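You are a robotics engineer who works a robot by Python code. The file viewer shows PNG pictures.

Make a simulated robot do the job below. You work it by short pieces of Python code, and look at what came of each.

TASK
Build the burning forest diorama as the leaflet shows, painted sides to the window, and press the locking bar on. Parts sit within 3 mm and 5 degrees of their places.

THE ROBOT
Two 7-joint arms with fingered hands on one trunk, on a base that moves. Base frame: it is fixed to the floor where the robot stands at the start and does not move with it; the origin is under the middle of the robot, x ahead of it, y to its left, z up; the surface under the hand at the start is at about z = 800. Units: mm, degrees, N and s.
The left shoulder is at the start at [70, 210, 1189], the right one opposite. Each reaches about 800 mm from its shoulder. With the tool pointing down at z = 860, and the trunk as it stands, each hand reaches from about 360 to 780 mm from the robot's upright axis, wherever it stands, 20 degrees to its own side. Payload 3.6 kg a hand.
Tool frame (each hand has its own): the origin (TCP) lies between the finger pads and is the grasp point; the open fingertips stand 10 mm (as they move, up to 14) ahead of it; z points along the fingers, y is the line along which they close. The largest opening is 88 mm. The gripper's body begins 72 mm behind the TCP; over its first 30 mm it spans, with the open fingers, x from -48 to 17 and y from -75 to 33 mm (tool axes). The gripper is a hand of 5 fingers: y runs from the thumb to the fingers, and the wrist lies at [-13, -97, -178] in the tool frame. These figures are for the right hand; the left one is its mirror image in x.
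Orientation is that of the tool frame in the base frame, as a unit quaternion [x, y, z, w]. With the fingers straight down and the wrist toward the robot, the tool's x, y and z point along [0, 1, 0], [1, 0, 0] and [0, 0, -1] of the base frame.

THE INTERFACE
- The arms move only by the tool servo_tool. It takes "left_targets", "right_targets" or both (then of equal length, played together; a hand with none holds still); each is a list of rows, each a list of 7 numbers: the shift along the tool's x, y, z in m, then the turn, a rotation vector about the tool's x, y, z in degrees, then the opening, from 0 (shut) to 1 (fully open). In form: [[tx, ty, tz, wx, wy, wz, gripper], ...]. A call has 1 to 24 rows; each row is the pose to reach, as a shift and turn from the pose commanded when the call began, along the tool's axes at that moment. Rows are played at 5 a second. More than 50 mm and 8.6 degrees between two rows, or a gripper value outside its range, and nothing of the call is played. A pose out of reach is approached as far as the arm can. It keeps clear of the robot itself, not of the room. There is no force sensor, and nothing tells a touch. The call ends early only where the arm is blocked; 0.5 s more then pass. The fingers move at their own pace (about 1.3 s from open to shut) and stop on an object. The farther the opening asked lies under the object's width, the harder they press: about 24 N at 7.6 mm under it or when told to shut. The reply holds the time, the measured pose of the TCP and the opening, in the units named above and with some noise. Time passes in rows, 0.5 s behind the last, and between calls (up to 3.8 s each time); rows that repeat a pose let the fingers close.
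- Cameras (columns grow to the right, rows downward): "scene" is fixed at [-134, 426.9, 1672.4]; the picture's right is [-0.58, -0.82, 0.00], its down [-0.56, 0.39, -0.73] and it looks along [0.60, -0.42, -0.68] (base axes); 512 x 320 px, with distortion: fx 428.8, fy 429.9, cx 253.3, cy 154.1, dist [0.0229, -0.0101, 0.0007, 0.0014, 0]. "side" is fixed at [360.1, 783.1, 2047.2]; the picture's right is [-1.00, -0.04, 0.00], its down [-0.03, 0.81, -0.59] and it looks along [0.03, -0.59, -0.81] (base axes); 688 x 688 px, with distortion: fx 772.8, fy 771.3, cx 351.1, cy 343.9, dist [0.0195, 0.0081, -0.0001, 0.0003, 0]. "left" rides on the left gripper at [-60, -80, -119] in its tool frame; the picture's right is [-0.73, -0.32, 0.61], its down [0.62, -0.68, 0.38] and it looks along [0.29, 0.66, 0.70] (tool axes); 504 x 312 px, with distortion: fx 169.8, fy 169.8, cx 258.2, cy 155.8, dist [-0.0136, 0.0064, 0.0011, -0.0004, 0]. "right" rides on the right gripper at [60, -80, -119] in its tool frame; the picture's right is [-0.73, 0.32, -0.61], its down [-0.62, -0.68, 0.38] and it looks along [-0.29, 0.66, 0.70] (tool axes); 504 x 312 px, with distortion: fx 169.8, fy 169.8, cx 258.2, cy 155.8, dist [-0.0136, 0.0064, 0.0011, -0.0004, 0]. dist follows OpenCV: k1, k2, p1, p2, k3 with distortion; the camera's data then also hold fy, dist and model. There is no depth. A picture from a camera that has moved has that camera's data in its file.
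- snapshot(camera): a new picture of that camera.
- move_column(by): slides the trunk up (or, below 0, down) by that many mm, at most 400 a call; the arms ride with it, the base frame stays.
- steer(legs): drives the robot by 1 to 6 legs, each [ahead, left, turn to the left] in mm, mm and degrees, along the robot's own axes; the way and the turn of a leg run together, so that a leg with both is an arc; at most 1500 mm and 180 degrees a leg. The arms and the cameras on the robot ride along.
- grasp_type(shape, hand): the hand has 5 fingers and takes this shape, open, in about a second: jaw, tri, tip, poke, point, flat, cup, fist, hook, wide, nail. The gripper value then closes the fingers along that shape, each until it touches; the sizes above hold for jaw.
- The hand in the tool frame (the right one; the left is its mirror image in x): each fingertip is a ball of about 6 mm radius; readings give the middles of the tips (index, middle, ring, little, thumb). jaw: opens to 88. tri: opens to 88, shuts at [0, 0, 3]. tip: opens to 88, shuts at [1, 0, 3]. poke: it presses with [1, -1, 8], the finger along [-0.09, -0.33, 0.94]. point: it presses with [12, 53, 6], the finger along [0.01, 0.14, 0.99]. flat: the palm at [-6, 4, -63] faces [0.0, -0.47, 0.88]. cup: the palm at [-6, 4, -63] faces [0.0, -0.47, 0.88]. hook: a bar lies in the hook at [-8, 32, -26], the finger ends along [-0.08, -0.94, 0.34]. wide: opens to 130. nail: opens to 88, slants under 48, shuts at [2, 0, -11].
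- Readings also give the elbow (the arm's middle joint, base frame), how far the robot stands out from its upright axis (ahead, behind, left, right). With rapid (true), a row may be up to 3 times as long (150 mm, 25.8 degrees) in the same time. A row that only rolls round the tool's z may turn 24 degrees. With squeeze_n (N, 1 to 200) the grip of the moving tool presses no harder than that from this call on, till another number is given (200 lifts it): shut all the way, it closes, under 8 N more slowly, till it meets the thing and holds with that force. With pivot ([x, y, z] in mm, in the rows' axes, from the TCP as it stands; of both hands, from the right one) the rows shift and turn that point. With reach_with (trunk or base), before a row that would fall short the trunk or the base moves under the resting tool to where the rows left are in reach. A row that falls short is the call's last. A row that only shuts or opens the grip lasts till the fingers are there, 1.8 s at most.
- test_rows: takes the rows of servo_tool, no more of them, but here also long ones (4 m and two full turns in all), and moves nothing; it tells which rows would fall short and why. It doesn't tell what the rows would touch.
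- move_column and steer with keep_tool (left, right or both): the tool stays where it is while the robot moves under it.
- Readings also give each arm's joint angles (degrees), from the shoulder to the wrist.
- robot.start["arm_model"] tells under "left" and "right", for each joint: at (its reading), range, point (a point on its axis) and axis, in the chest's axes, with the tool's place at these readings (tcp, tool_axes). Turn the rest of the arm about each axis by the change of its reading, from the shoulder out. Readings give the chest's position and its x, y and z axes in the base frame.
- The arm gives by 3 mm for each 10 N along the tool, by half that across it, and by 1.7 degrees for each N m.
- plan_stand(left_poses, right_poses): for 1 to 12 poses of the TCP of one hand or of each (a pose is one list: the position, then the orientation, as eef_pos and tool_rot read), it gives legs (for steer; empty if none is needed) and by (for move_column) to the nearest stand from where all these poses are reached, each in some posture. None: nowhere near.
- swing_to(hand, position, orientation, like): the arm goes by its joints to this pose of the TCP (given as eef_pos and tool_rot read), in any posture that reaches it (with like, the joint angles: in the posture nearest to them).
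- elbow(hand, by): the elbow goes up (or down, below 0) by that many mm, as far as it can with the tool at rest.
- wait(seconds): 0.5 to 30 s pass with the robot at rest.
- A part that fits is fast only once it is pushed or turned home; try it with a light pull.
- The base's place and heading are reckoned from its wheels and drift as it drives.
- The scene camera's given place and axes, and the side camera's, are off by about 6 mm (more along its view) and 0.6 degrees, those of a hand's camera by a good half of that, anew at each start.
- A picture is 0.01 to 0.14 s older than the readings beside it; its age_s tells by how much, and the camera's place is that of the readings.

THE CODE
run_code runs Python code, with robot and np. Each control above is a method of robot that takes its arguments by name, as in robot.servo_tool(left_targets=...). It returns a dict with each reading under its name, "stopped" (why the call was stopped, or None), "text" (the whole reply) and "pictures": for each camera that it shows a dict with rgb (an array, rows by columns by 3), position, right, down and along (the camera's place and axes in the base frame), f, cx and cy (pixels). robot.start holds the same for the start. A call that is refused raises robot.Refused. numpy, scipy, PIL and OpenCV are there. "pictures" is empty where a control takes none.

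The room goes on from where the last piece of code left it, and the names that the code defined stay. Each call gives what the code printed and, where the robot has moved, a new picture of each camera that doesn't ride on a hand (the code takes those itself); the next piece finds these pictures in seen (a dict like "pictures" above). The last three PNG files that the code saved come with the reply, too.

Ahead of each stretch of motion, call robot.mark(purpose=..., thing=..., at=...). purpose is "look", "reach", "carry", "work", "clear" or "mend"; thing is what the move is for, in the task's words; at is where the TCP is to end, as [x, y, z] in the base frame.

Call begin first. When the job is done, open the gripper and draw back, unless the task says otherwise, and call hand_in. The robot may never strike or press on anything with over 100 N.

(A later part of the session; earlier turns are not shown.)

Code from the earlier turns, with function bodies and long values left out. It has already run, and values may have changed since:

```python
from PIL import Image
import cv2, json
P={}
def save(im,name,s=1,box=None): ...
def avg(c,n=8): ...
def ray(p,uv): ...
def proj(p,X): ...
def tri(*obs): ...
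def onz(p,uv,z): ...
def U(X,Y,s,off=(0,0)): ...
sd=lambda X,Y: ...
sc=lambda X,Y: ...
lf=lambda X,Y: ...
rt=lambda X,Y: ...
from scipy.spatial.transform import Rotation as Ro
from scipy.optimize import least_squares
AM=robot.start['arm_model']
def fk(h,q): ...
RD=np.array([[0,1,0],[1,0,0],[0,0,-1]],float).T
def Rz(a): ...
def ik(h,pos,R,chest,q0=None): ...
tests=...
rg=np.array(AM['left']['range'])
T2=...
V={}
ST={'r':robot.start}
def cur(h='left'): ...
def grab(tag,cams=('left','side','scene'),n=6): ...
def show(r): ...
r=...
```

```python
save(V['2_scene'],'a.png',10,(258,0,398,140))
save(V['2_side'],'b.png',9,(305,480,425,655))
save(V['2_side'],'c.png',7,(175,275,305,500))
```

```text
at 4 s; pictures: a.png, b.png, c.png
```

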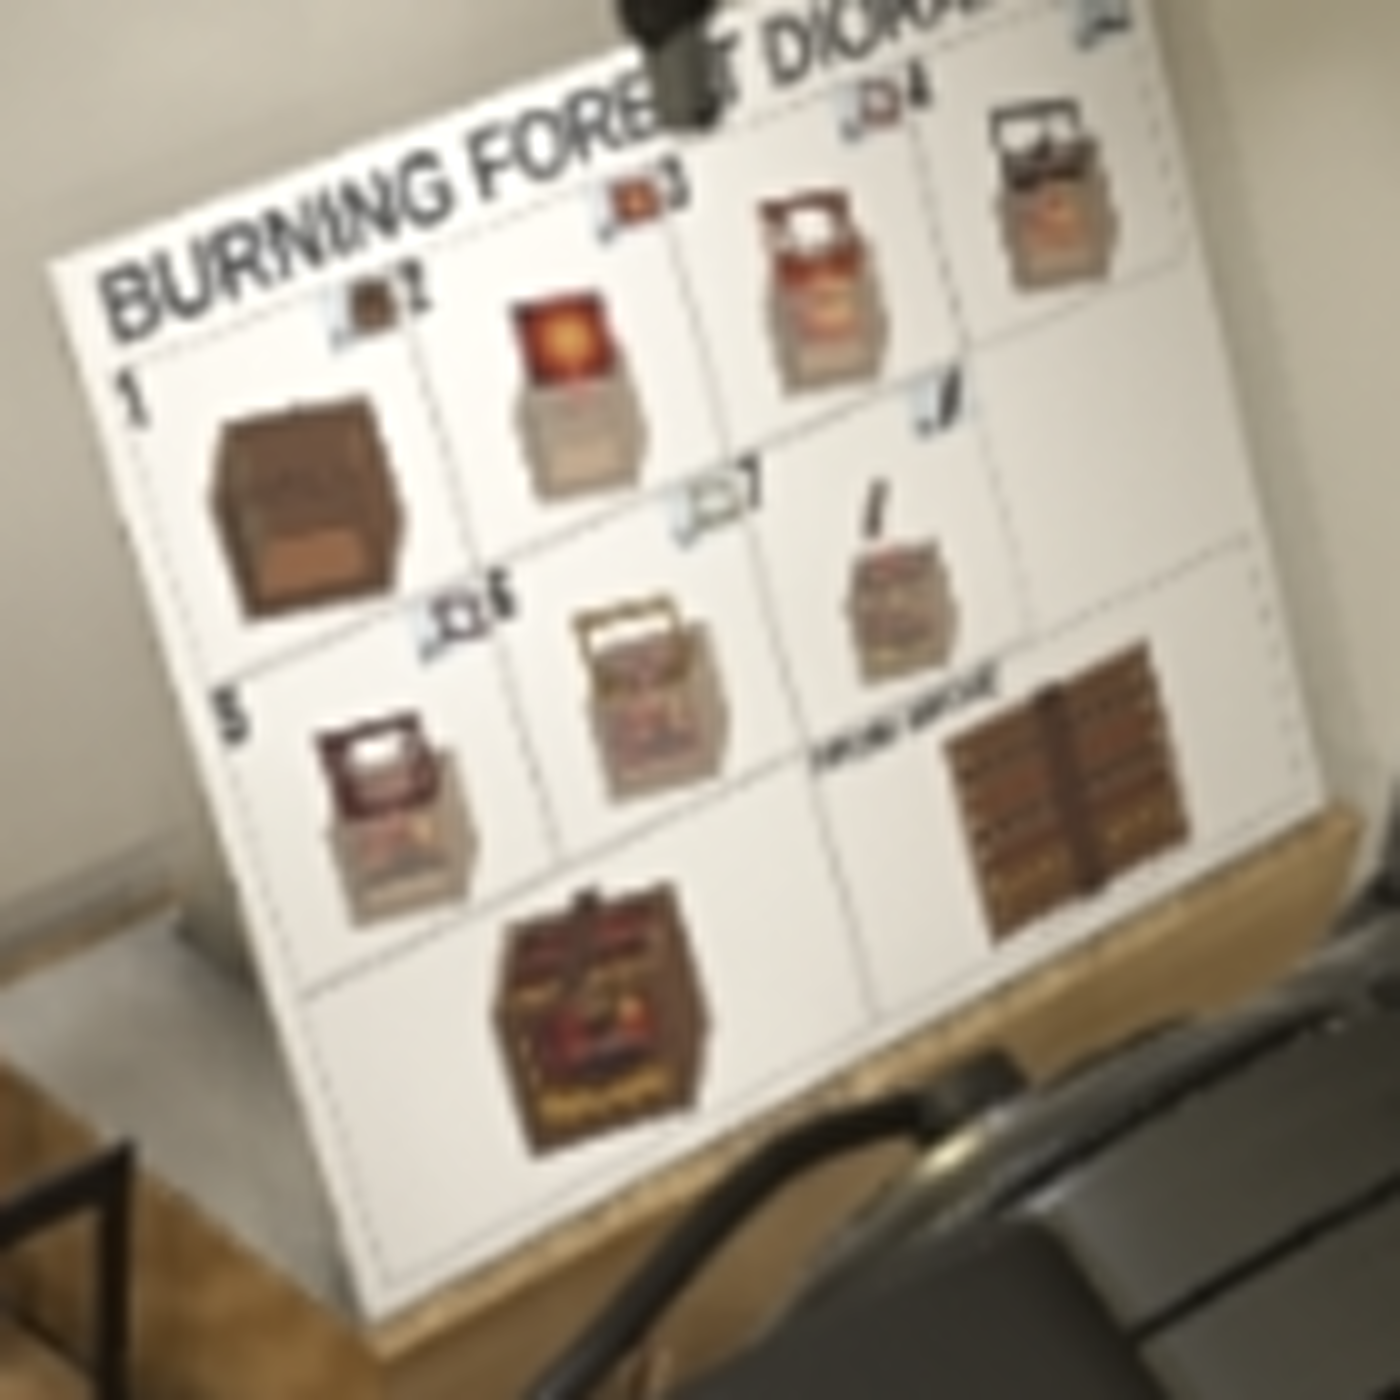

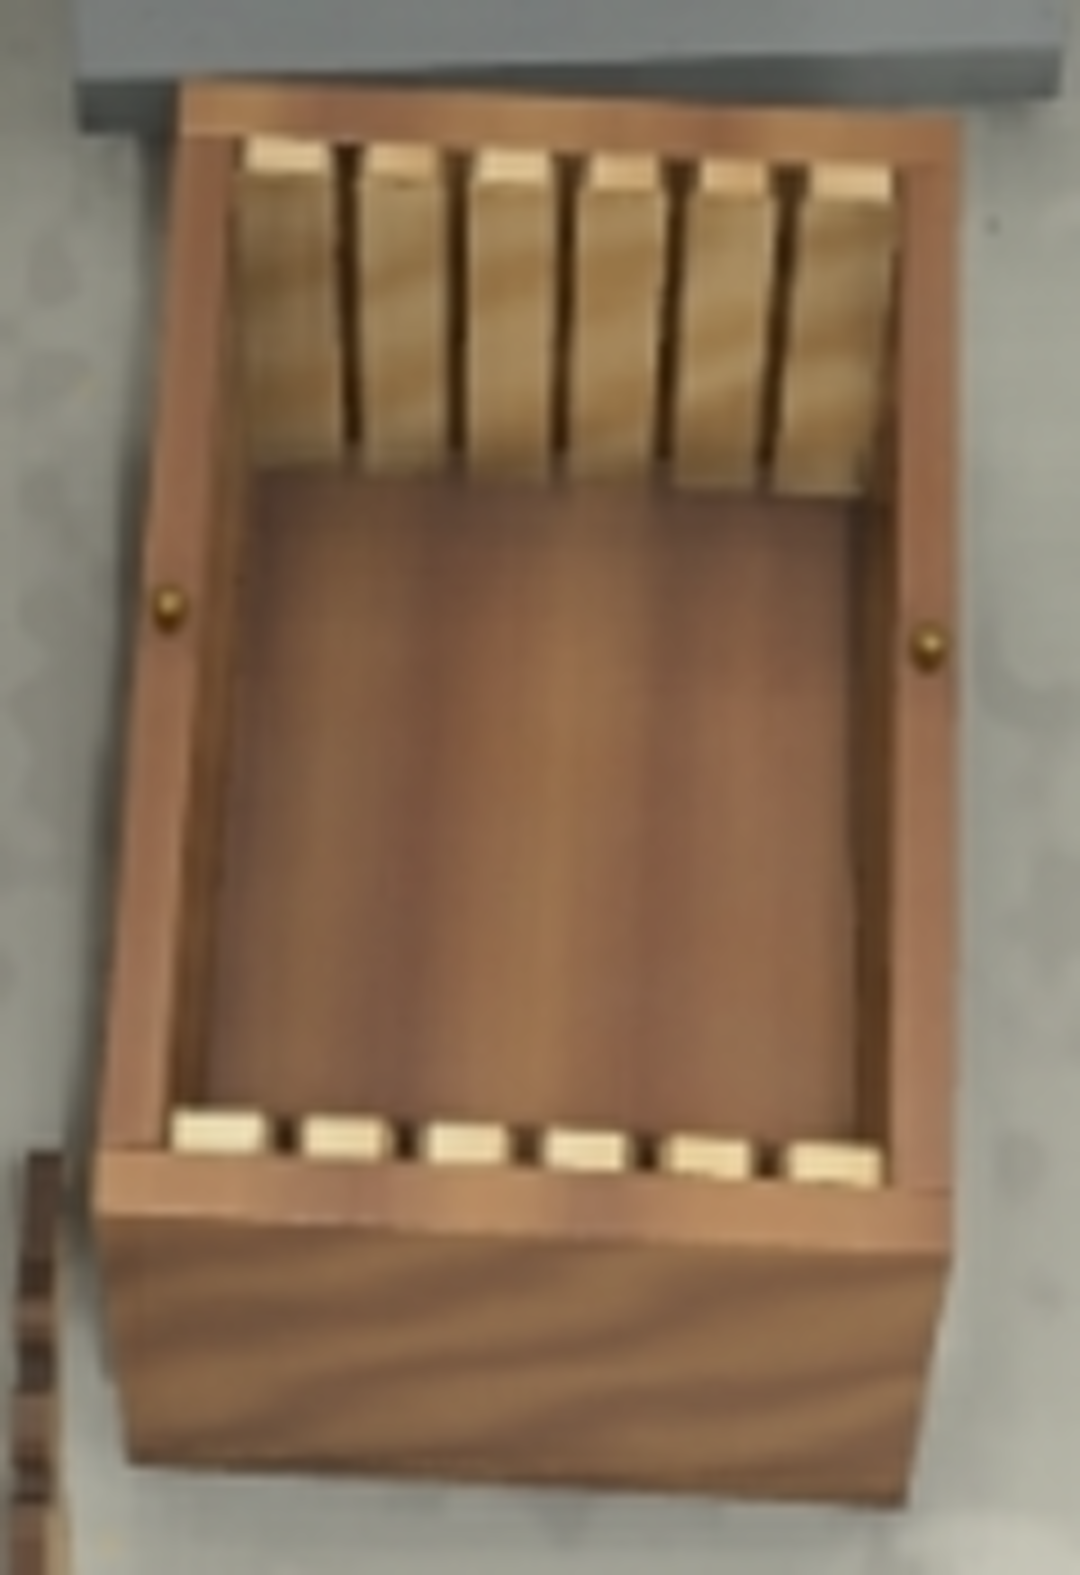

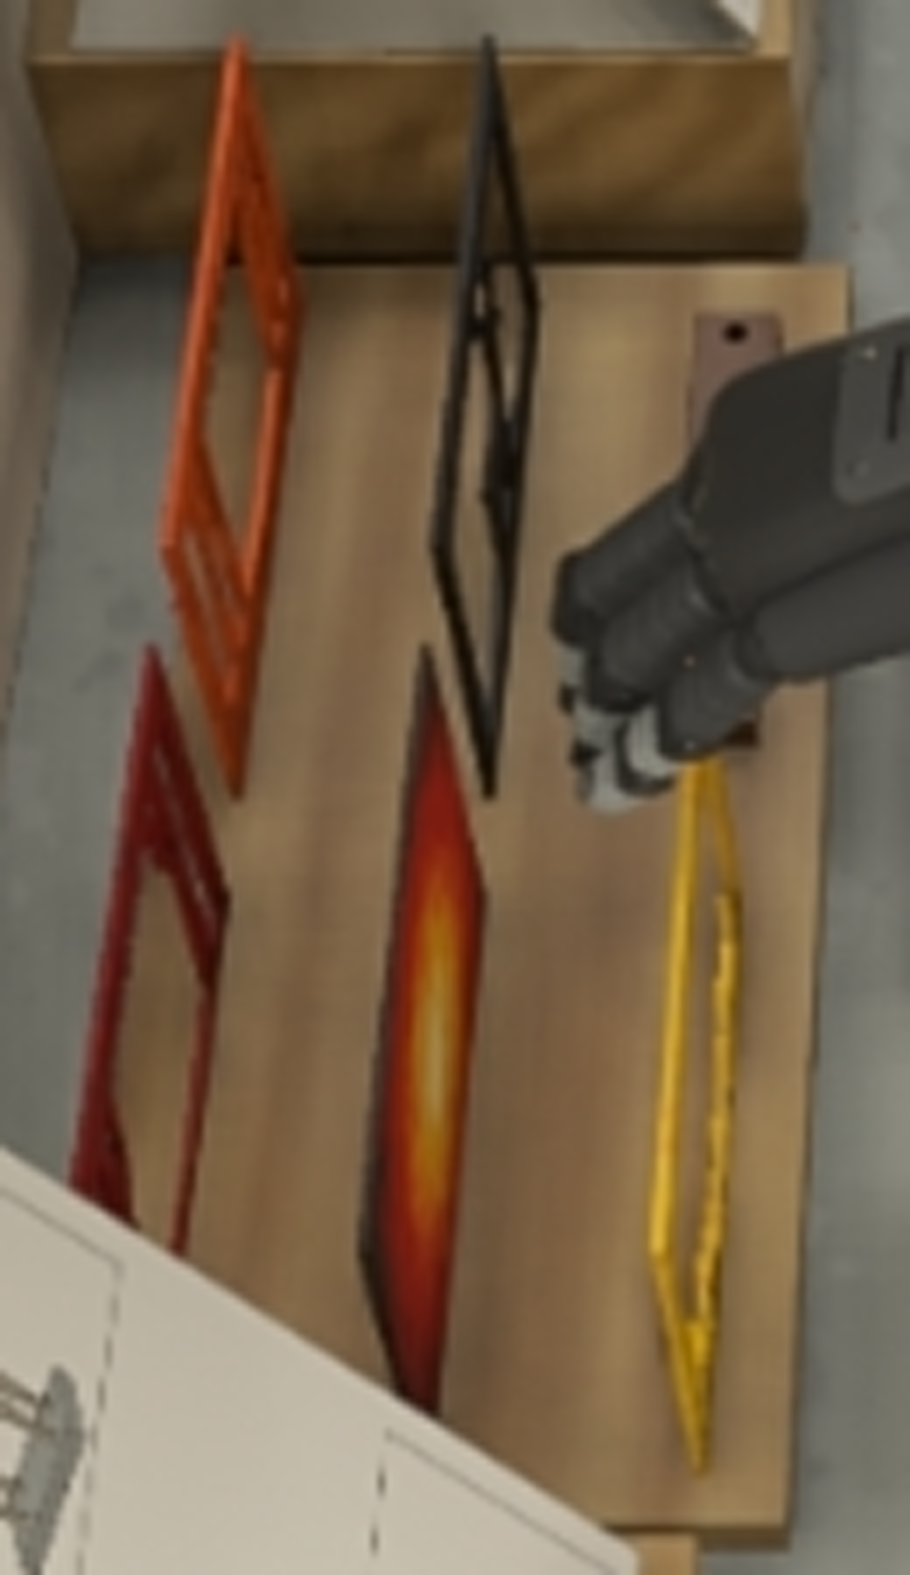

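```python
from scipy.ndimage import map_coordinates, gaussian_filter
OB=[]  # (view,name,uv)
def add(v,s,off,**k):
    for n,xy in k.items(): OB.append((v,n,U(xy[0],xy[1],s,off)))
add('1_left',3,(0,0),pinB=(768,801),boxBR=(917,704),boxBL=(655,862),yelL=(930,485),yelR=(1201,262),fireL=(878,415),fireR=(1092,224),redL=(832,363),redR=(1014,189),orL=(1053,151),blL=(1141,176),barHL=(1269,304),barHR=(1489,138),rackFL=(1001,574),g1=(1126,659),g2=(1198,609),g3=(1352,893),g4=(1468,838),brown=(1247,465),stT=(497,198),stB=(882,558))
add('2_left',3,(0,0),pinB=(896,789),boxBR=(1009,720),boxBL=(800,832),yelL=(1003,556),yelR=(1204,409),fireL=(955,493),fireR=(1125,362),redL=(915,444),redR=(1061,321),orL=(1091,295),orR=(1278,135),blL=(1160,330),blR=(1382,152),barHL=(1257,416),barHR=(1411,306),rackFL=(1049,614),rackFR=(1506,300),g1=(1149,684),g2=(1203,647),g3=(1306,847),g4=(1380,808),brown=(1240,538),stT=(703,358),stB=(957,605))
add('2_right',3,(0,0),yelL=(104,362),yelR=(353,498),fireL=(207,315),fireR=(415,442),redL=(287,274),redR=(465,395),orL=(496,416),orR=(636,509),blL=(447,465),blR=(604,560),barHL=(411,559),barHR=(524,620),rackFL=(104,443),rackFR=(532,660),g2=(92,572),brown=(275,575))
add('0_left',3,(0,0),pinB=(961,686),yelL=(1117,343),yelR=(1480,53),fireL=(1028,292),fireR=(1301,45),redL=(961,250),redR=(1183,37),rackFL=(1155,472),g1=(1340,541),g2=(1434,478),stB=(1037,450))
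add('0_left',6,(250,170),boxBR=(815,98),boxBL=(103,515))
add('0_right',7,(70,80),yelL=(118,293),yelR=(750,680),fireL=(352,153),fireR=(868,510),redL=(525,45),redR=(970,380),orL=(1042,434),orR=(1377,683),blL=(950,575),blR=(1327,826),barHL=(817,825),barHR=(1088,984),rackFL=(48,522),brown=(488,880))
add('0_right',3,(0,0),g1=(139,585),g2=(232,622))
add('0_scene',3,(0,0),yelL=(506,565),yelR=(684,473),fireL=(466,517),fireR=(637,434),redR=(595,392),orL=(624,376),orR=(769,309),blL=(669,413),blR=(813,343),barHL=(730,526),barHR=(832,467),rackFR=(879,480),rackFL=(527,686),g1=(608,725),g2=(656,694),brown=(703,620),stT=(285,265),stB=(445,628))
add('0_scene',9,(70,210),pinB=(448,331),pinF=(685,753),boxBR=(835,140),boxFR=(1107,540))
add('2_side',9,(305,480),pinB=(168,604),pinF=(928,642),boxBR=(183,82),boxFR=(962,120),boxBL=(95,1212),boxFL=(952,1255))
add('2_side',7,(175,275),orR=(237,35),orL=(168,548),blR=(488,35),blL=(438,548),redR=(151,645),fireR=(426,645),fireL=(368,1258),yelL=(659,1255),barHR=(736,331),rackFR=(850,265),rackFL=(790,1525))
add('0_side',4,(170,270),yelR=(419,386),barHL=(430,415),brown=(553,575))
save(V['2_side'],'a.png',9,(300,405,430,500))
def camcorr(p,c,base=None,pv=None):
    q=dict(p);A=np.stack([p['right'],p['down'],p['along']],1)
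    u,s,vt=np.linalg.svd(A);A=u@vt
    pos=p['position']+A@c[:3];A=A@Ro.from_rotvec(np.radians(c[3:6])).as_matrix()
    if pv is not None:
        pos=pos+pv[:3];A=Ro.from_rotvec(np.radians(pv[3:6])).as_matrix()@A
    if base is not None:
        B=Rz(base[2]);pos=B@pos+np.r_[base[:2],0];A=B@A
    q['position']=pos;q['right'],q['down'],q['along']=A.T
    return q
class Par:
    def __init__(s): s.v={};s.prior={}
    def add(s,n,val,sig=None,mu=None):
        s.v[n]=np.atleast_1d(np.array(val,float));
        if sig is not None: s.prior[n]=(s.v[n].copy() if mu is None else np.array(mu,float),np.array(sig,float))
def getcam(v,D):
    p=V[v];c=p['cam']
    if c in('side','scene'): return camcorr(p,D['c_'+c])
    return camcorr(p,D['c_'+c],D['base0'] if v.startswith('0_') else None,D.get('pv_'+v))
def solve(PR,fun,names=None,loss='soft_l1',nfev=30):
    names=list(PR.v) if names is None else names
    def un(x):
        D=dict(PR.v);i=0
        for n in names: k=len(PR.v[n]);D[n]=x[i:i+k];i+=k
        return D
    def f(x):
        D=un(x);r=fun(D)
        if loss=='soft_l1': r=np.sign(r)*np.sqrt(2*(np.sqrt(1+r*r)-1))
        if loss=='cauchy': r=np.sign(r)*np.sqrt(np.log1p(r*r))
        return np.concatenate([r]+[(D[n]-PR.prior[n][0])/PR.prior[n][1] for n in names if n in PR.prior])
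    s=least_squares(f,np.concatenate([PR.v[n] for n in names]),max_nfev=nfev,x_scale='jac')
    PR.v=un(s.x);C=np.linalg.pinv(s.jac.T@s.jac);PR.sd=un(np.sqrt(np.diag(C)));return s
PR=Par()
for c in('side','scene'): PR.add('c_'+c,np.zeros(6),[4,4,7,.4,.4,.4])
for c in('left','right'): PR.add('c_'+c,np.zeros(6),[2.2,2.2,4,.25,.25,.25])
PR.add('base0',np.zeros(3),[3,3,.3])
for v in ['0_left','1_left','2_left','0_right','2_right']: PR.add('pv_'+v,np.zeros(6),[.4,.4,.4,.06,.06,.06])
names=sorted({n for v,n,uv in OB})
for n in names:
    o=[(V[v],uv) for v,m,uv in OB if m==n]
    PR.add(n,tri(*o)[0] if len(o)>1 else onz(*o[0],955),[100]*3)
def fpts(D):
    C={v:getcam(v,D) for v in {o[0] for o in OB}}
    r=[(proj(C[v],D[n])[0]-uv)/.5 for v,n,uv in OB]
    r.append([(D[a][2]-D['boxBR'][2])/.3 for a in('boxBL','boxFR','boxFL')]+[(D['pinB'][2]-D['pinF'][2])/.3,(D['rackFL'][2]-D['rackFR'][2])/.3,(D['barHL'][2]-D['barHR'][2])/.3]+[(D[a+b][2]-D['yelL'][2])/.5 for a in('yel','fire','red','or','bl') for b in 'LR']+[(D[a][2]-D['g1'][2])/.3 for a in('g2','g3','g4')])
    return np.concatenate(r)
s=solve(PR,fpts)
for n in PR.v:
    if not n.startswith('pv'): print(n,PR.v[n].round(1),PR.sd[n].round(1))
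r=fpts(PR.v)[:2*len(OB)].reshape(-1,2)*.5
print(np.sqrt((r**2).mean()),[(o[0],o[1],e.round(1)) for o,e in zip(OB,r) if np.abs(e).max()>1])
```

```text
c_side [ 1.3 -3.4 10.4 -0.2 -0.5  0. ] [3.2 3.2 4.2 0.1 0.1 0.2]
c_scene [ 0.8  1.3 -4.7 -0.3  0.2  0. ] [2.9 3.1 3.4 0.2 0.2 0.2]
c_left [-1.2  0.2  0.6  0.1 -0.1 -0. ] [1.7 1.6 2.4 0.2 0.1 0.1]
c_right [-0.2 -0.5  1.4 -0.1 -0.1  0.2] [1.8 1.8 2.5 0.2 0.2 0.2]
base0 [-0.1  0.3  0. ] [0.7 1.1 0.1]
barHL [545.5 -23.3 832.2] [2.6 2.  3.3]
barHR [ 552.1 -146.   832.2] [2.7 2.3 3.3]
blL [603.4   1.5 934.4] [2.6 1.9 2.7]
blR [ 612.5 -165.5  934.4] [2.7 2.2 2.8]
boxBL [432.2 450.6 945.8] [2.3 2.3 2.7]
boxBR [430.2 260.4 945.9] [2.2 1.9 2.7]
boxFL [299.6 451.1 945.9] [2.3 2.3 2.8]
boxFR [298.6 261.4 945.9] [2.2 2.  2.7]
brown [481.4  50.2 811.5] [2.5 1.9 3.5]
fireL [593.8 200.3 934. ] [2.5 1.9 2.7]
fireR [601.9  33.6 934.4] [2.6 1.9 2.7]
g1 [422.5 177.7 826.4] [2.3 1.9 3.1]
g2 [426.7 130.3 826.4] [2.4 1.9 3.1]
g3 [310.7 168.5 826.4] [2.3 1.9 3.1]
g4 [314.7 121.2 826.4] [2.3 1.9 3.1]
orL [671.3   5.5 934.3] [2.8 2.  2.8]
orR [ 680.2 -162.2  934.4] [2.9 2.3 2.8]
pinB [426.6 355.5 951.6] [2.3 2.  2.7]
pinF [303.7 356.1 951.6] [2.2 2.1 2.7]
rackFL [504.1 208.3 817.2] [2.5 2.  3.3]
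rackFR [ 524.9 -181.8  817.2] [2.7 2.4 3.3]
redL [661.6 203.  934.3] [2.8 2.  2.8]
redR [669.5  36.6 934.4] [2.7 2.  2.7]
stB [528.6 255.9 895.5] [2.8 2.  4. ]
stT [ 676.3  262.7 1154.8] [3.1 2.  2.4]
yelL [526.8 198.5 934.4] [2.4 1.9 2.7]
yelR [534.9  28.8 934.5] [2.4 1.8 2.7]
0.3852531873735536 [('1_left', 'boxBR', array([ 1. , -0.1])), ('1_left', 'fireL', array([-1.1,  0.6])), ('2_left', 'fireL', array([-0. ,  1.1])), ('2_left', 'redL', array([-0.6,  1. ])), ('0_left', 'stB', array([-0.1, -1.3])), ('0_left', 'boxBL', array([1.1, 0.4])), ('0_scene', 'blL', array([-0.4,  1. ])), ('2_side', 'fireL', array([-0.5, -1. ]))]
at 4 s; pictures: a.png
```

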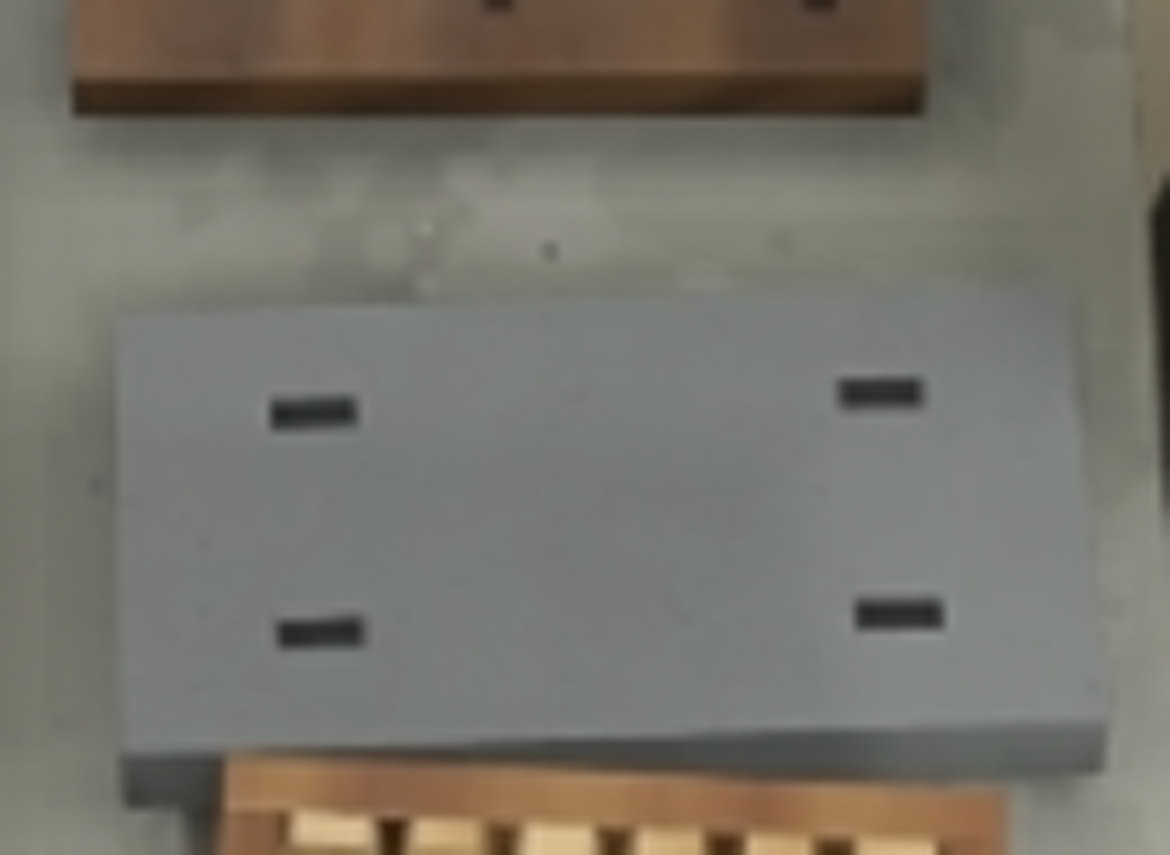

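```python
add('2_side',9,(300,405),g1=(321,633),g2=(314,413),g3=(899,613),g4=(881,393),brown=(73,78))
s=solve(PR,fpts)
def tipsW(r,h='left'):
    R=Ro.from_quat(r[h+'_tool_rot']).as_matrix();return np.array(r[h+'_fingertips'])@R.T+r[h+'_eef_pos']
def ov(v,name,s,box,segs=(),balls=(),gam=1.0,pts=(),ret=False):
    p=getcam(v,PR.v);im=V[v]['rgb'][box[1]:box[3],box[0]:box[2]]
    im=(255*(im/255.)**gam).astype(np.uint8)
    im=cv2.resize(im,None,fx=s,fy=s,interpolation=cv2.INTER_CUBIC).copy()
    T=lambda uv:(uv-np.array(box[:2])+.5)*s-.5
    for a,b in segs:
        uv=T(proj(p,np.linspace(a,b,12)));cv2.polylines(im,[(uv*16).astype(np.int32)],False,(0,255,255),1,cv2.LINE_AA,4)
    for c,rad in balls:
        d=c-p['position'];d/=np.linalg.norm(d);e=np.cross(d,[0,0,1.]);e/=np.linalg.norm(e);g=np.cross(d,e)
        t=np.linspace(0,2*np.pi,30)[:,None];uv=T(proj(p,c+rad*(np.cos(t)*e+np.sin(t)*g)))
        cv2.polylines(im,[(uv*16).astype(np.int32)],False,(0,255,0),1,cv2.LINE_AA,4)
    for uv in pts: cv2.circle(im,tuple((T(np.array(uv))*16).astype(int)),24,(255,0,255),-1,cv2.LINE_AA,4)
    if ret: return im
    Image.fromarray(im).save(name)
r=ST['r']
ov('2_left','a.png',9,(195,110,325,275),balls=[(c,6) for c in tipsW(r)],gam=.7)
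ov('2_side','b.png',11,(245,325,360,400),balls=[(c,6) for c in tipsW(r)],gam=.7)
ov('2_side','c.png',11,(255,70,360,145),balls=[(c,6) for c in tipsW(r,'right')],gam=.7)
cs=getcam('2_side',PR.v)
print('wall',onz(cs,U(78,255,7,(175,275)),797),onz(cs,U(0,760,7,(175,275)),797))
```

```text
wall [ 753.1184055  -192.21012745  797.        ] [743.83875106 -15.94137871 797.        ]
at 4 s; pictures: a.png, b.png, c.png
```

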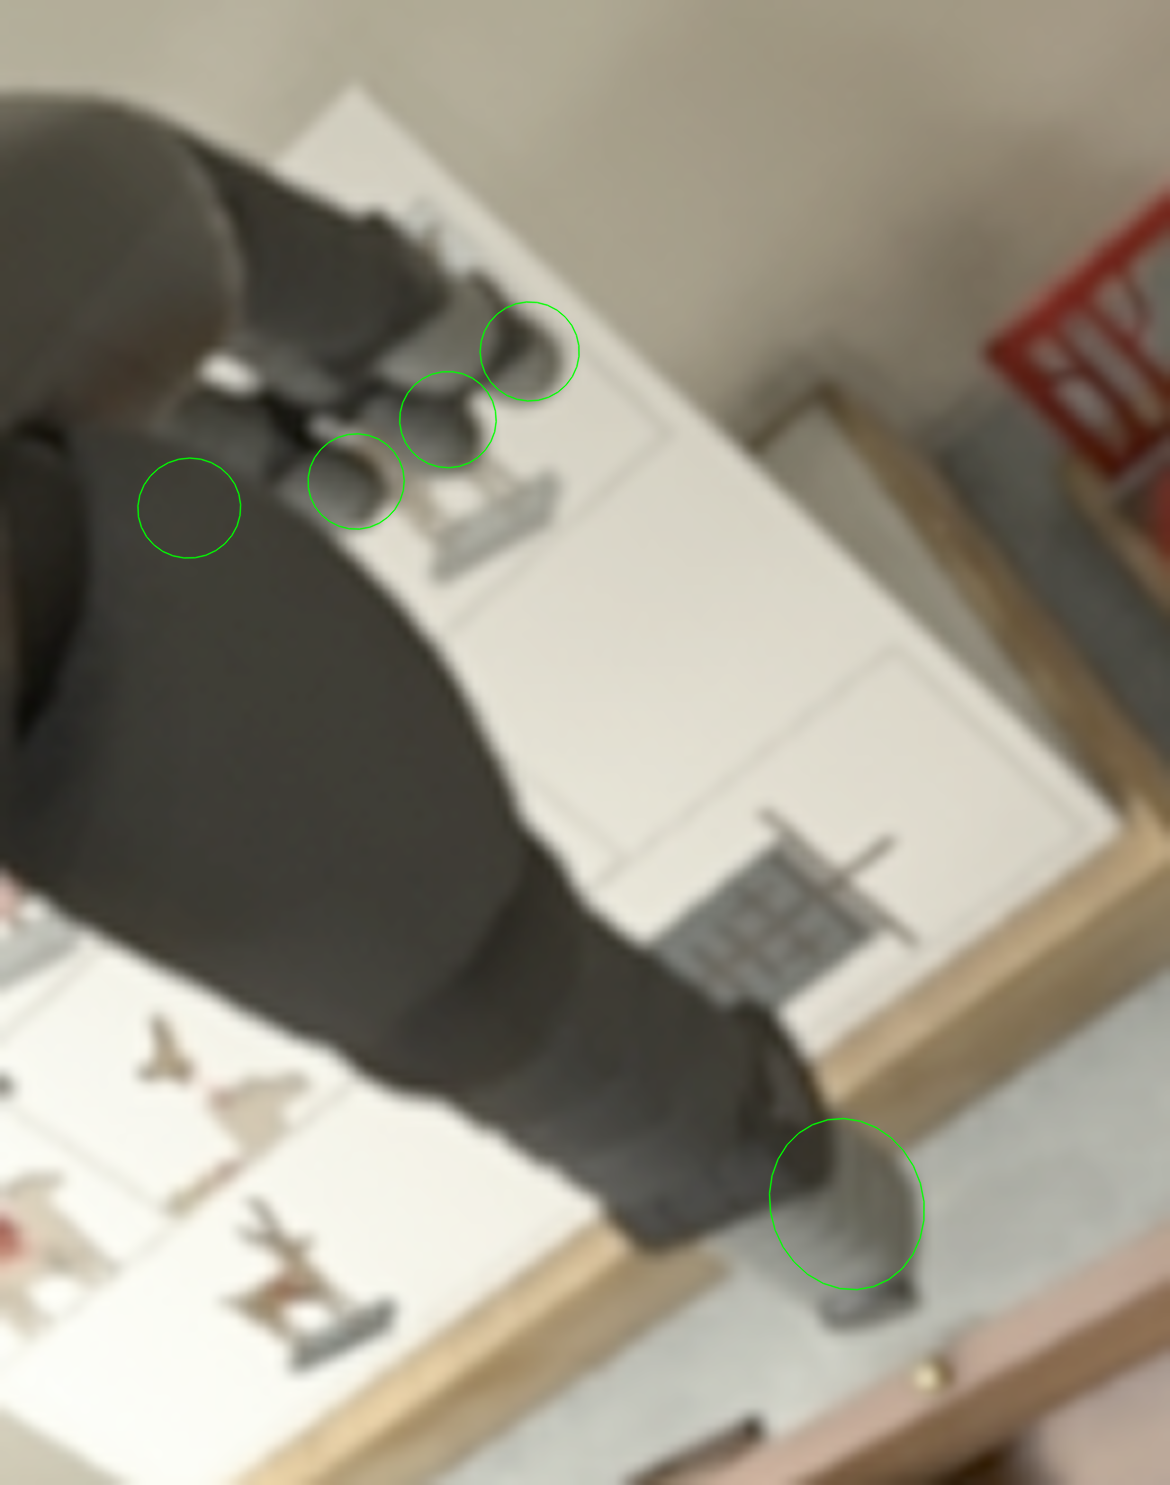

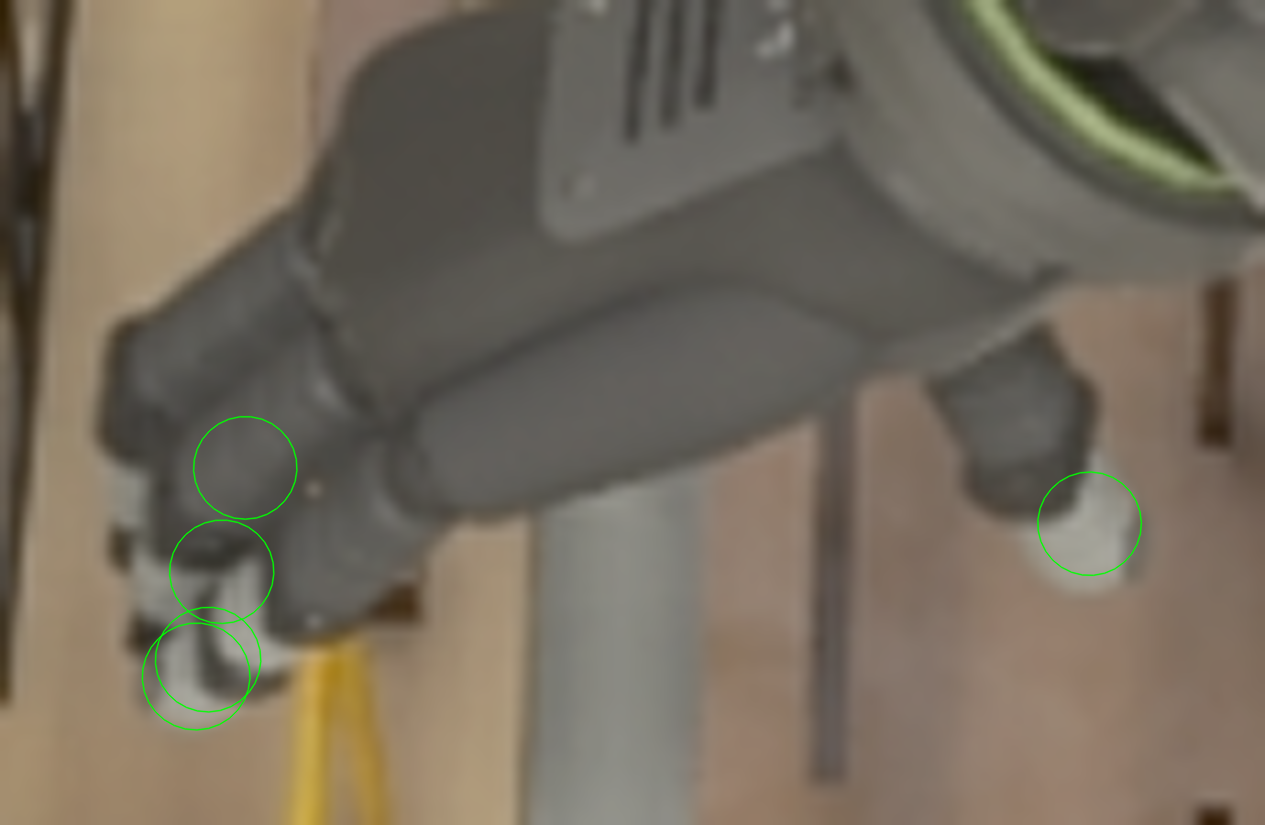

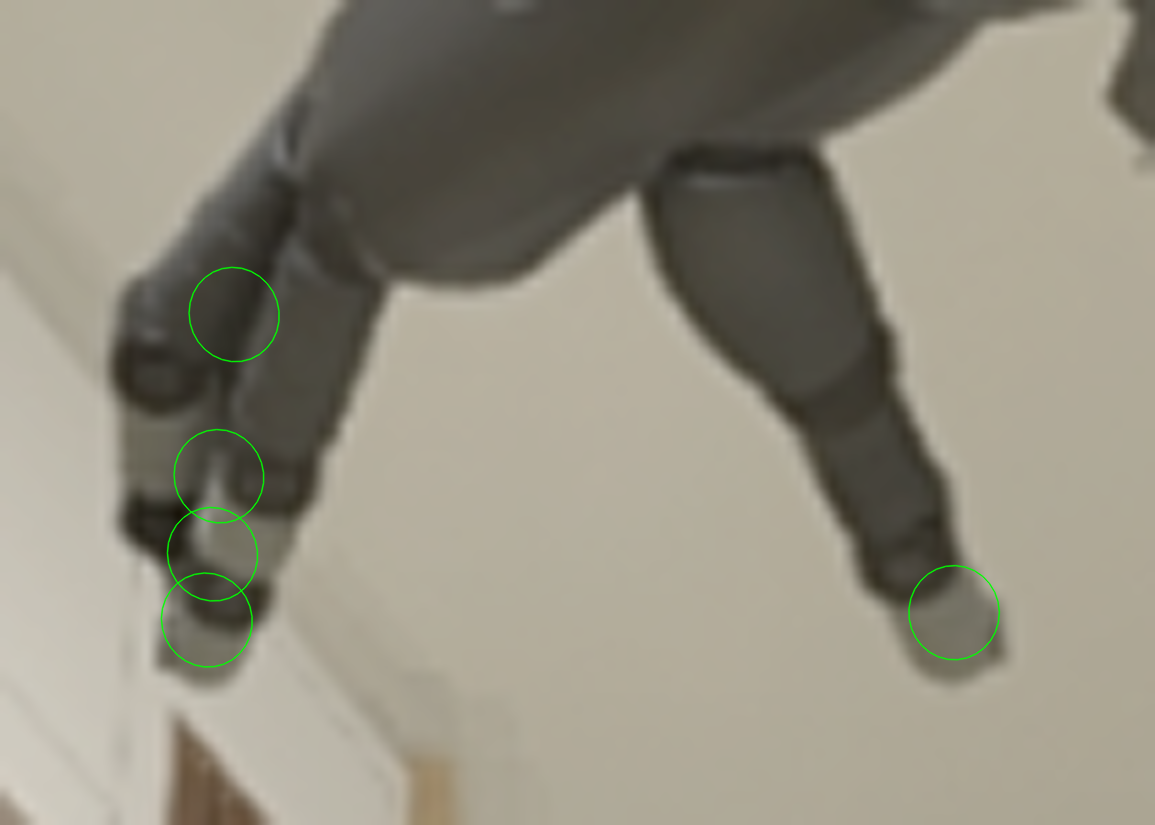

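```python
from scipy.spatial.transform import Slerp
from scipy.interpolate import CubicSpline, PchipInterpolator
r2=V['2_left']['read']
TIP=[('2_left',tipsW(r2)[0],U(517,358,9,(195,110)),.7),('2_left',tipsW(r2)[1],U(436,425,9,(195,110)),.7),('2_left',tipsW(r2)[2],U(345,486,9,(195,110)),.7),
('2_side',tipsW(r2)[4],U(1083,534,11,(245,325)),.7),('2_side',tipsW(r2,'right')[4],U(950,630,11,(255,70)),.8),('2_side',tipsW(r2,'right')[0],U(205,634,11,(255,70)),.8)]
def ftips(D): return np.concatenate([(proj(getcam(v,D),X)[0]-uv)/sg for v,X,uv,sg in TIP])
s=solve(PR,lambda D:np.r_[fpts(D),ftips(D)])
for n in ['c_left','c_side','fireL','fireR','boxBR','boxBL','boxFR','boxFL']: print(n,PR.v[n].round(1),PR.sd[n].round(1))
print(ftips(PR.v).round(1))
def plan(wps,grip,step=40,astep=7,vend=0.35):
    """wps: list of (pos,R); smooth path from the present pose"""
    p0,R0=cur();Ps=np.array([p0]+[w[0] for w in wps],float);Rs=Ro.from_matrix(np.array([R0]+[w[1] for w in wps]))
    ang=np.degrees((Rs[:-1].inv()*Rs[1:]).magnitude())
    d=np.maximum(np.maximum(np.linalg.norm(np.diff(Ps,axis=0),axis=1)/step,ang/astep),1e-3);S=np.r_[0,np.cumsum(d)]
    n=max(1,int(np.ceil(S[-1]*1.3)));t=np.arange(1,n+1)/n
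    e=vend*t+(1-vend)*(3*t*t-2*t**3);s_=np.clip(e*S[-1],0,S[-1])
    PP=PchipInterpolator(S,Ps)(s_);RR=Slerp(S,Rs)(s_)
    g=np.full(n,grip) if np.isscalar(grip) else grip[0]+(grip[1]-grip[0])*np.clip(t/grip[2] if len(grip)>2 else t,0,1)
    return [list(R0.T@(PP[i]-p0)/1000)+list(np.degrees((Ro.from_matrix(R0).inv()*RR[i]).as_rotvec()))+[float(g[i])] for i in range(n)]
def go(wps,grip,test=False,**k):
    kk={a:k.pop(a) for a in('squeeze_n',) if a in k}
    rows=plan(wps,grip,**k)
    if test: print(len(rows),robot.test_rows(left_targets=rows)['text']);return
    r=robot.servo_tool(left_targets=rows,**kk);show(r);return r
def ppose(n):
    L,R_=PR.v[n+'L'],PR.v[n+'R'];d=L-R_;return (L+R_)/2,np.degrees(np.arctan2(-d[0],d[1]))
for n in('fire','or','bl','red','yel'): print(n,ppose(n))
c,yaw=ppose('fire');RG=Rz(2.9)@RD
go([(c+[0,0,30],RG)],(1,.33),test=True)
robot.mark(purpose='reach',thing='fire backdrop panel',at=list(c+[0,0,-3]))
r=robot.grasp_type(shape='tri',hand='left');show(r);print(r['left_fingertips'])
r=go([(c+[-15,10,110],RG),(c+[0,0,30],RG)],(1,.33));print(r['left_fingertips'])
grab('3')
save(V['3_left'],'a.png',3);save(V['3_side'],'b.png',6,(170,280,350,500))
```

```text
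c_left [ 0.2 -0.1 -0.2  0.2 -0.1 -0.1] [0.6 0.6 1.2 0.1 0.1 0.1]
c_side [ 0.  -5.6  8.  -0.2 -0.4 -0.1] [2.5 2.5 2.8 0.1 0.1 0.1]
fireL [593.3 198.6 934.2] [1.4 0.9 1.6]
fireR [601.5  31.8 934.5] [1.3 0.9 1.6]
boxBR [429.7 258.6 945.5] [1.1 0.9 1.6]
boxBL [431.7 449.2 945.4] [1.2 1.3 1.6]
boxFR [297.6 259.5 945.5] [1.2 1.2 1.6]
boxFL [298.4 449.8 945.5] [1.3 1.5 1.6]
[ 0.2 -0.1  0.2 -0.   0.1  0.   0.2  0.2  0.  -0.5 -0.2 -0.1]
fire (array([597.42567473, 115.20748709, 934.3294424 ]), np.float64(2.818802567569135))
or (array([675.53985028, -80.20943374, 934.45777842]), np.float64(3.066764648157243))
bl (array([607.62124358, -83.91642998, 934.5758886 ]), np.float64(3.1503839580489883))
red (array([665.11474652, 118.02886932, 934.45793751]), np.float64(2.790134439577913))
yel (array([530.39083257, 111.91157943, 934.60829227]), np.float64(2.752044435463705))
11 every row is in reach
left fingertips at the last pose, as now bent (base frame): [[645.0, 113.0, 965.0], [646.0, 127.0, 964.0], [645.0, 141.0, 967.0], [642.0, 154.0, 983.0], [546.0, 113.0, 965.0]]
t 5.3 stop None pos [450.3, 228.4, 1224.3] rot [0.707, 0.707, -0.001, 0.0] open 86.4 q [29.4, 79.9, -10.7, 125.6, 71.0, -81.3, 37.4] elbow [123.0, 394.8, 1300.1] chest [2.8, -116.7, 1337.3]
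[[-6.8, 48.4, 2.4], [6.3, 49.1, 3.5], [21.4, -6.3, -43.2], [31.2, -7.1, -45.8], [-0.1, -50.1, 0.3]]
t 8.8 stop None pos [595.8, 115.4, 965.4] rot [0.689, 0.724, -0.002, 0.0] open 28.3 q [48.4, 44.2, -64.5, 88.8, 33.2, -58.1, 52.0] elbow [256.5, 287.1, 1190.9] chest [3.2, -117.5, 1338.7]
[[-7.2, 20.2, 3.1], [7.3, 20.1, 3.1], [20.6, -6.6, -46.0], [30.9, -7.2, -52.5], [0.8, -21.3, 3.7]]
at 9 s; pictures: scene, side, a.png, b.png
```

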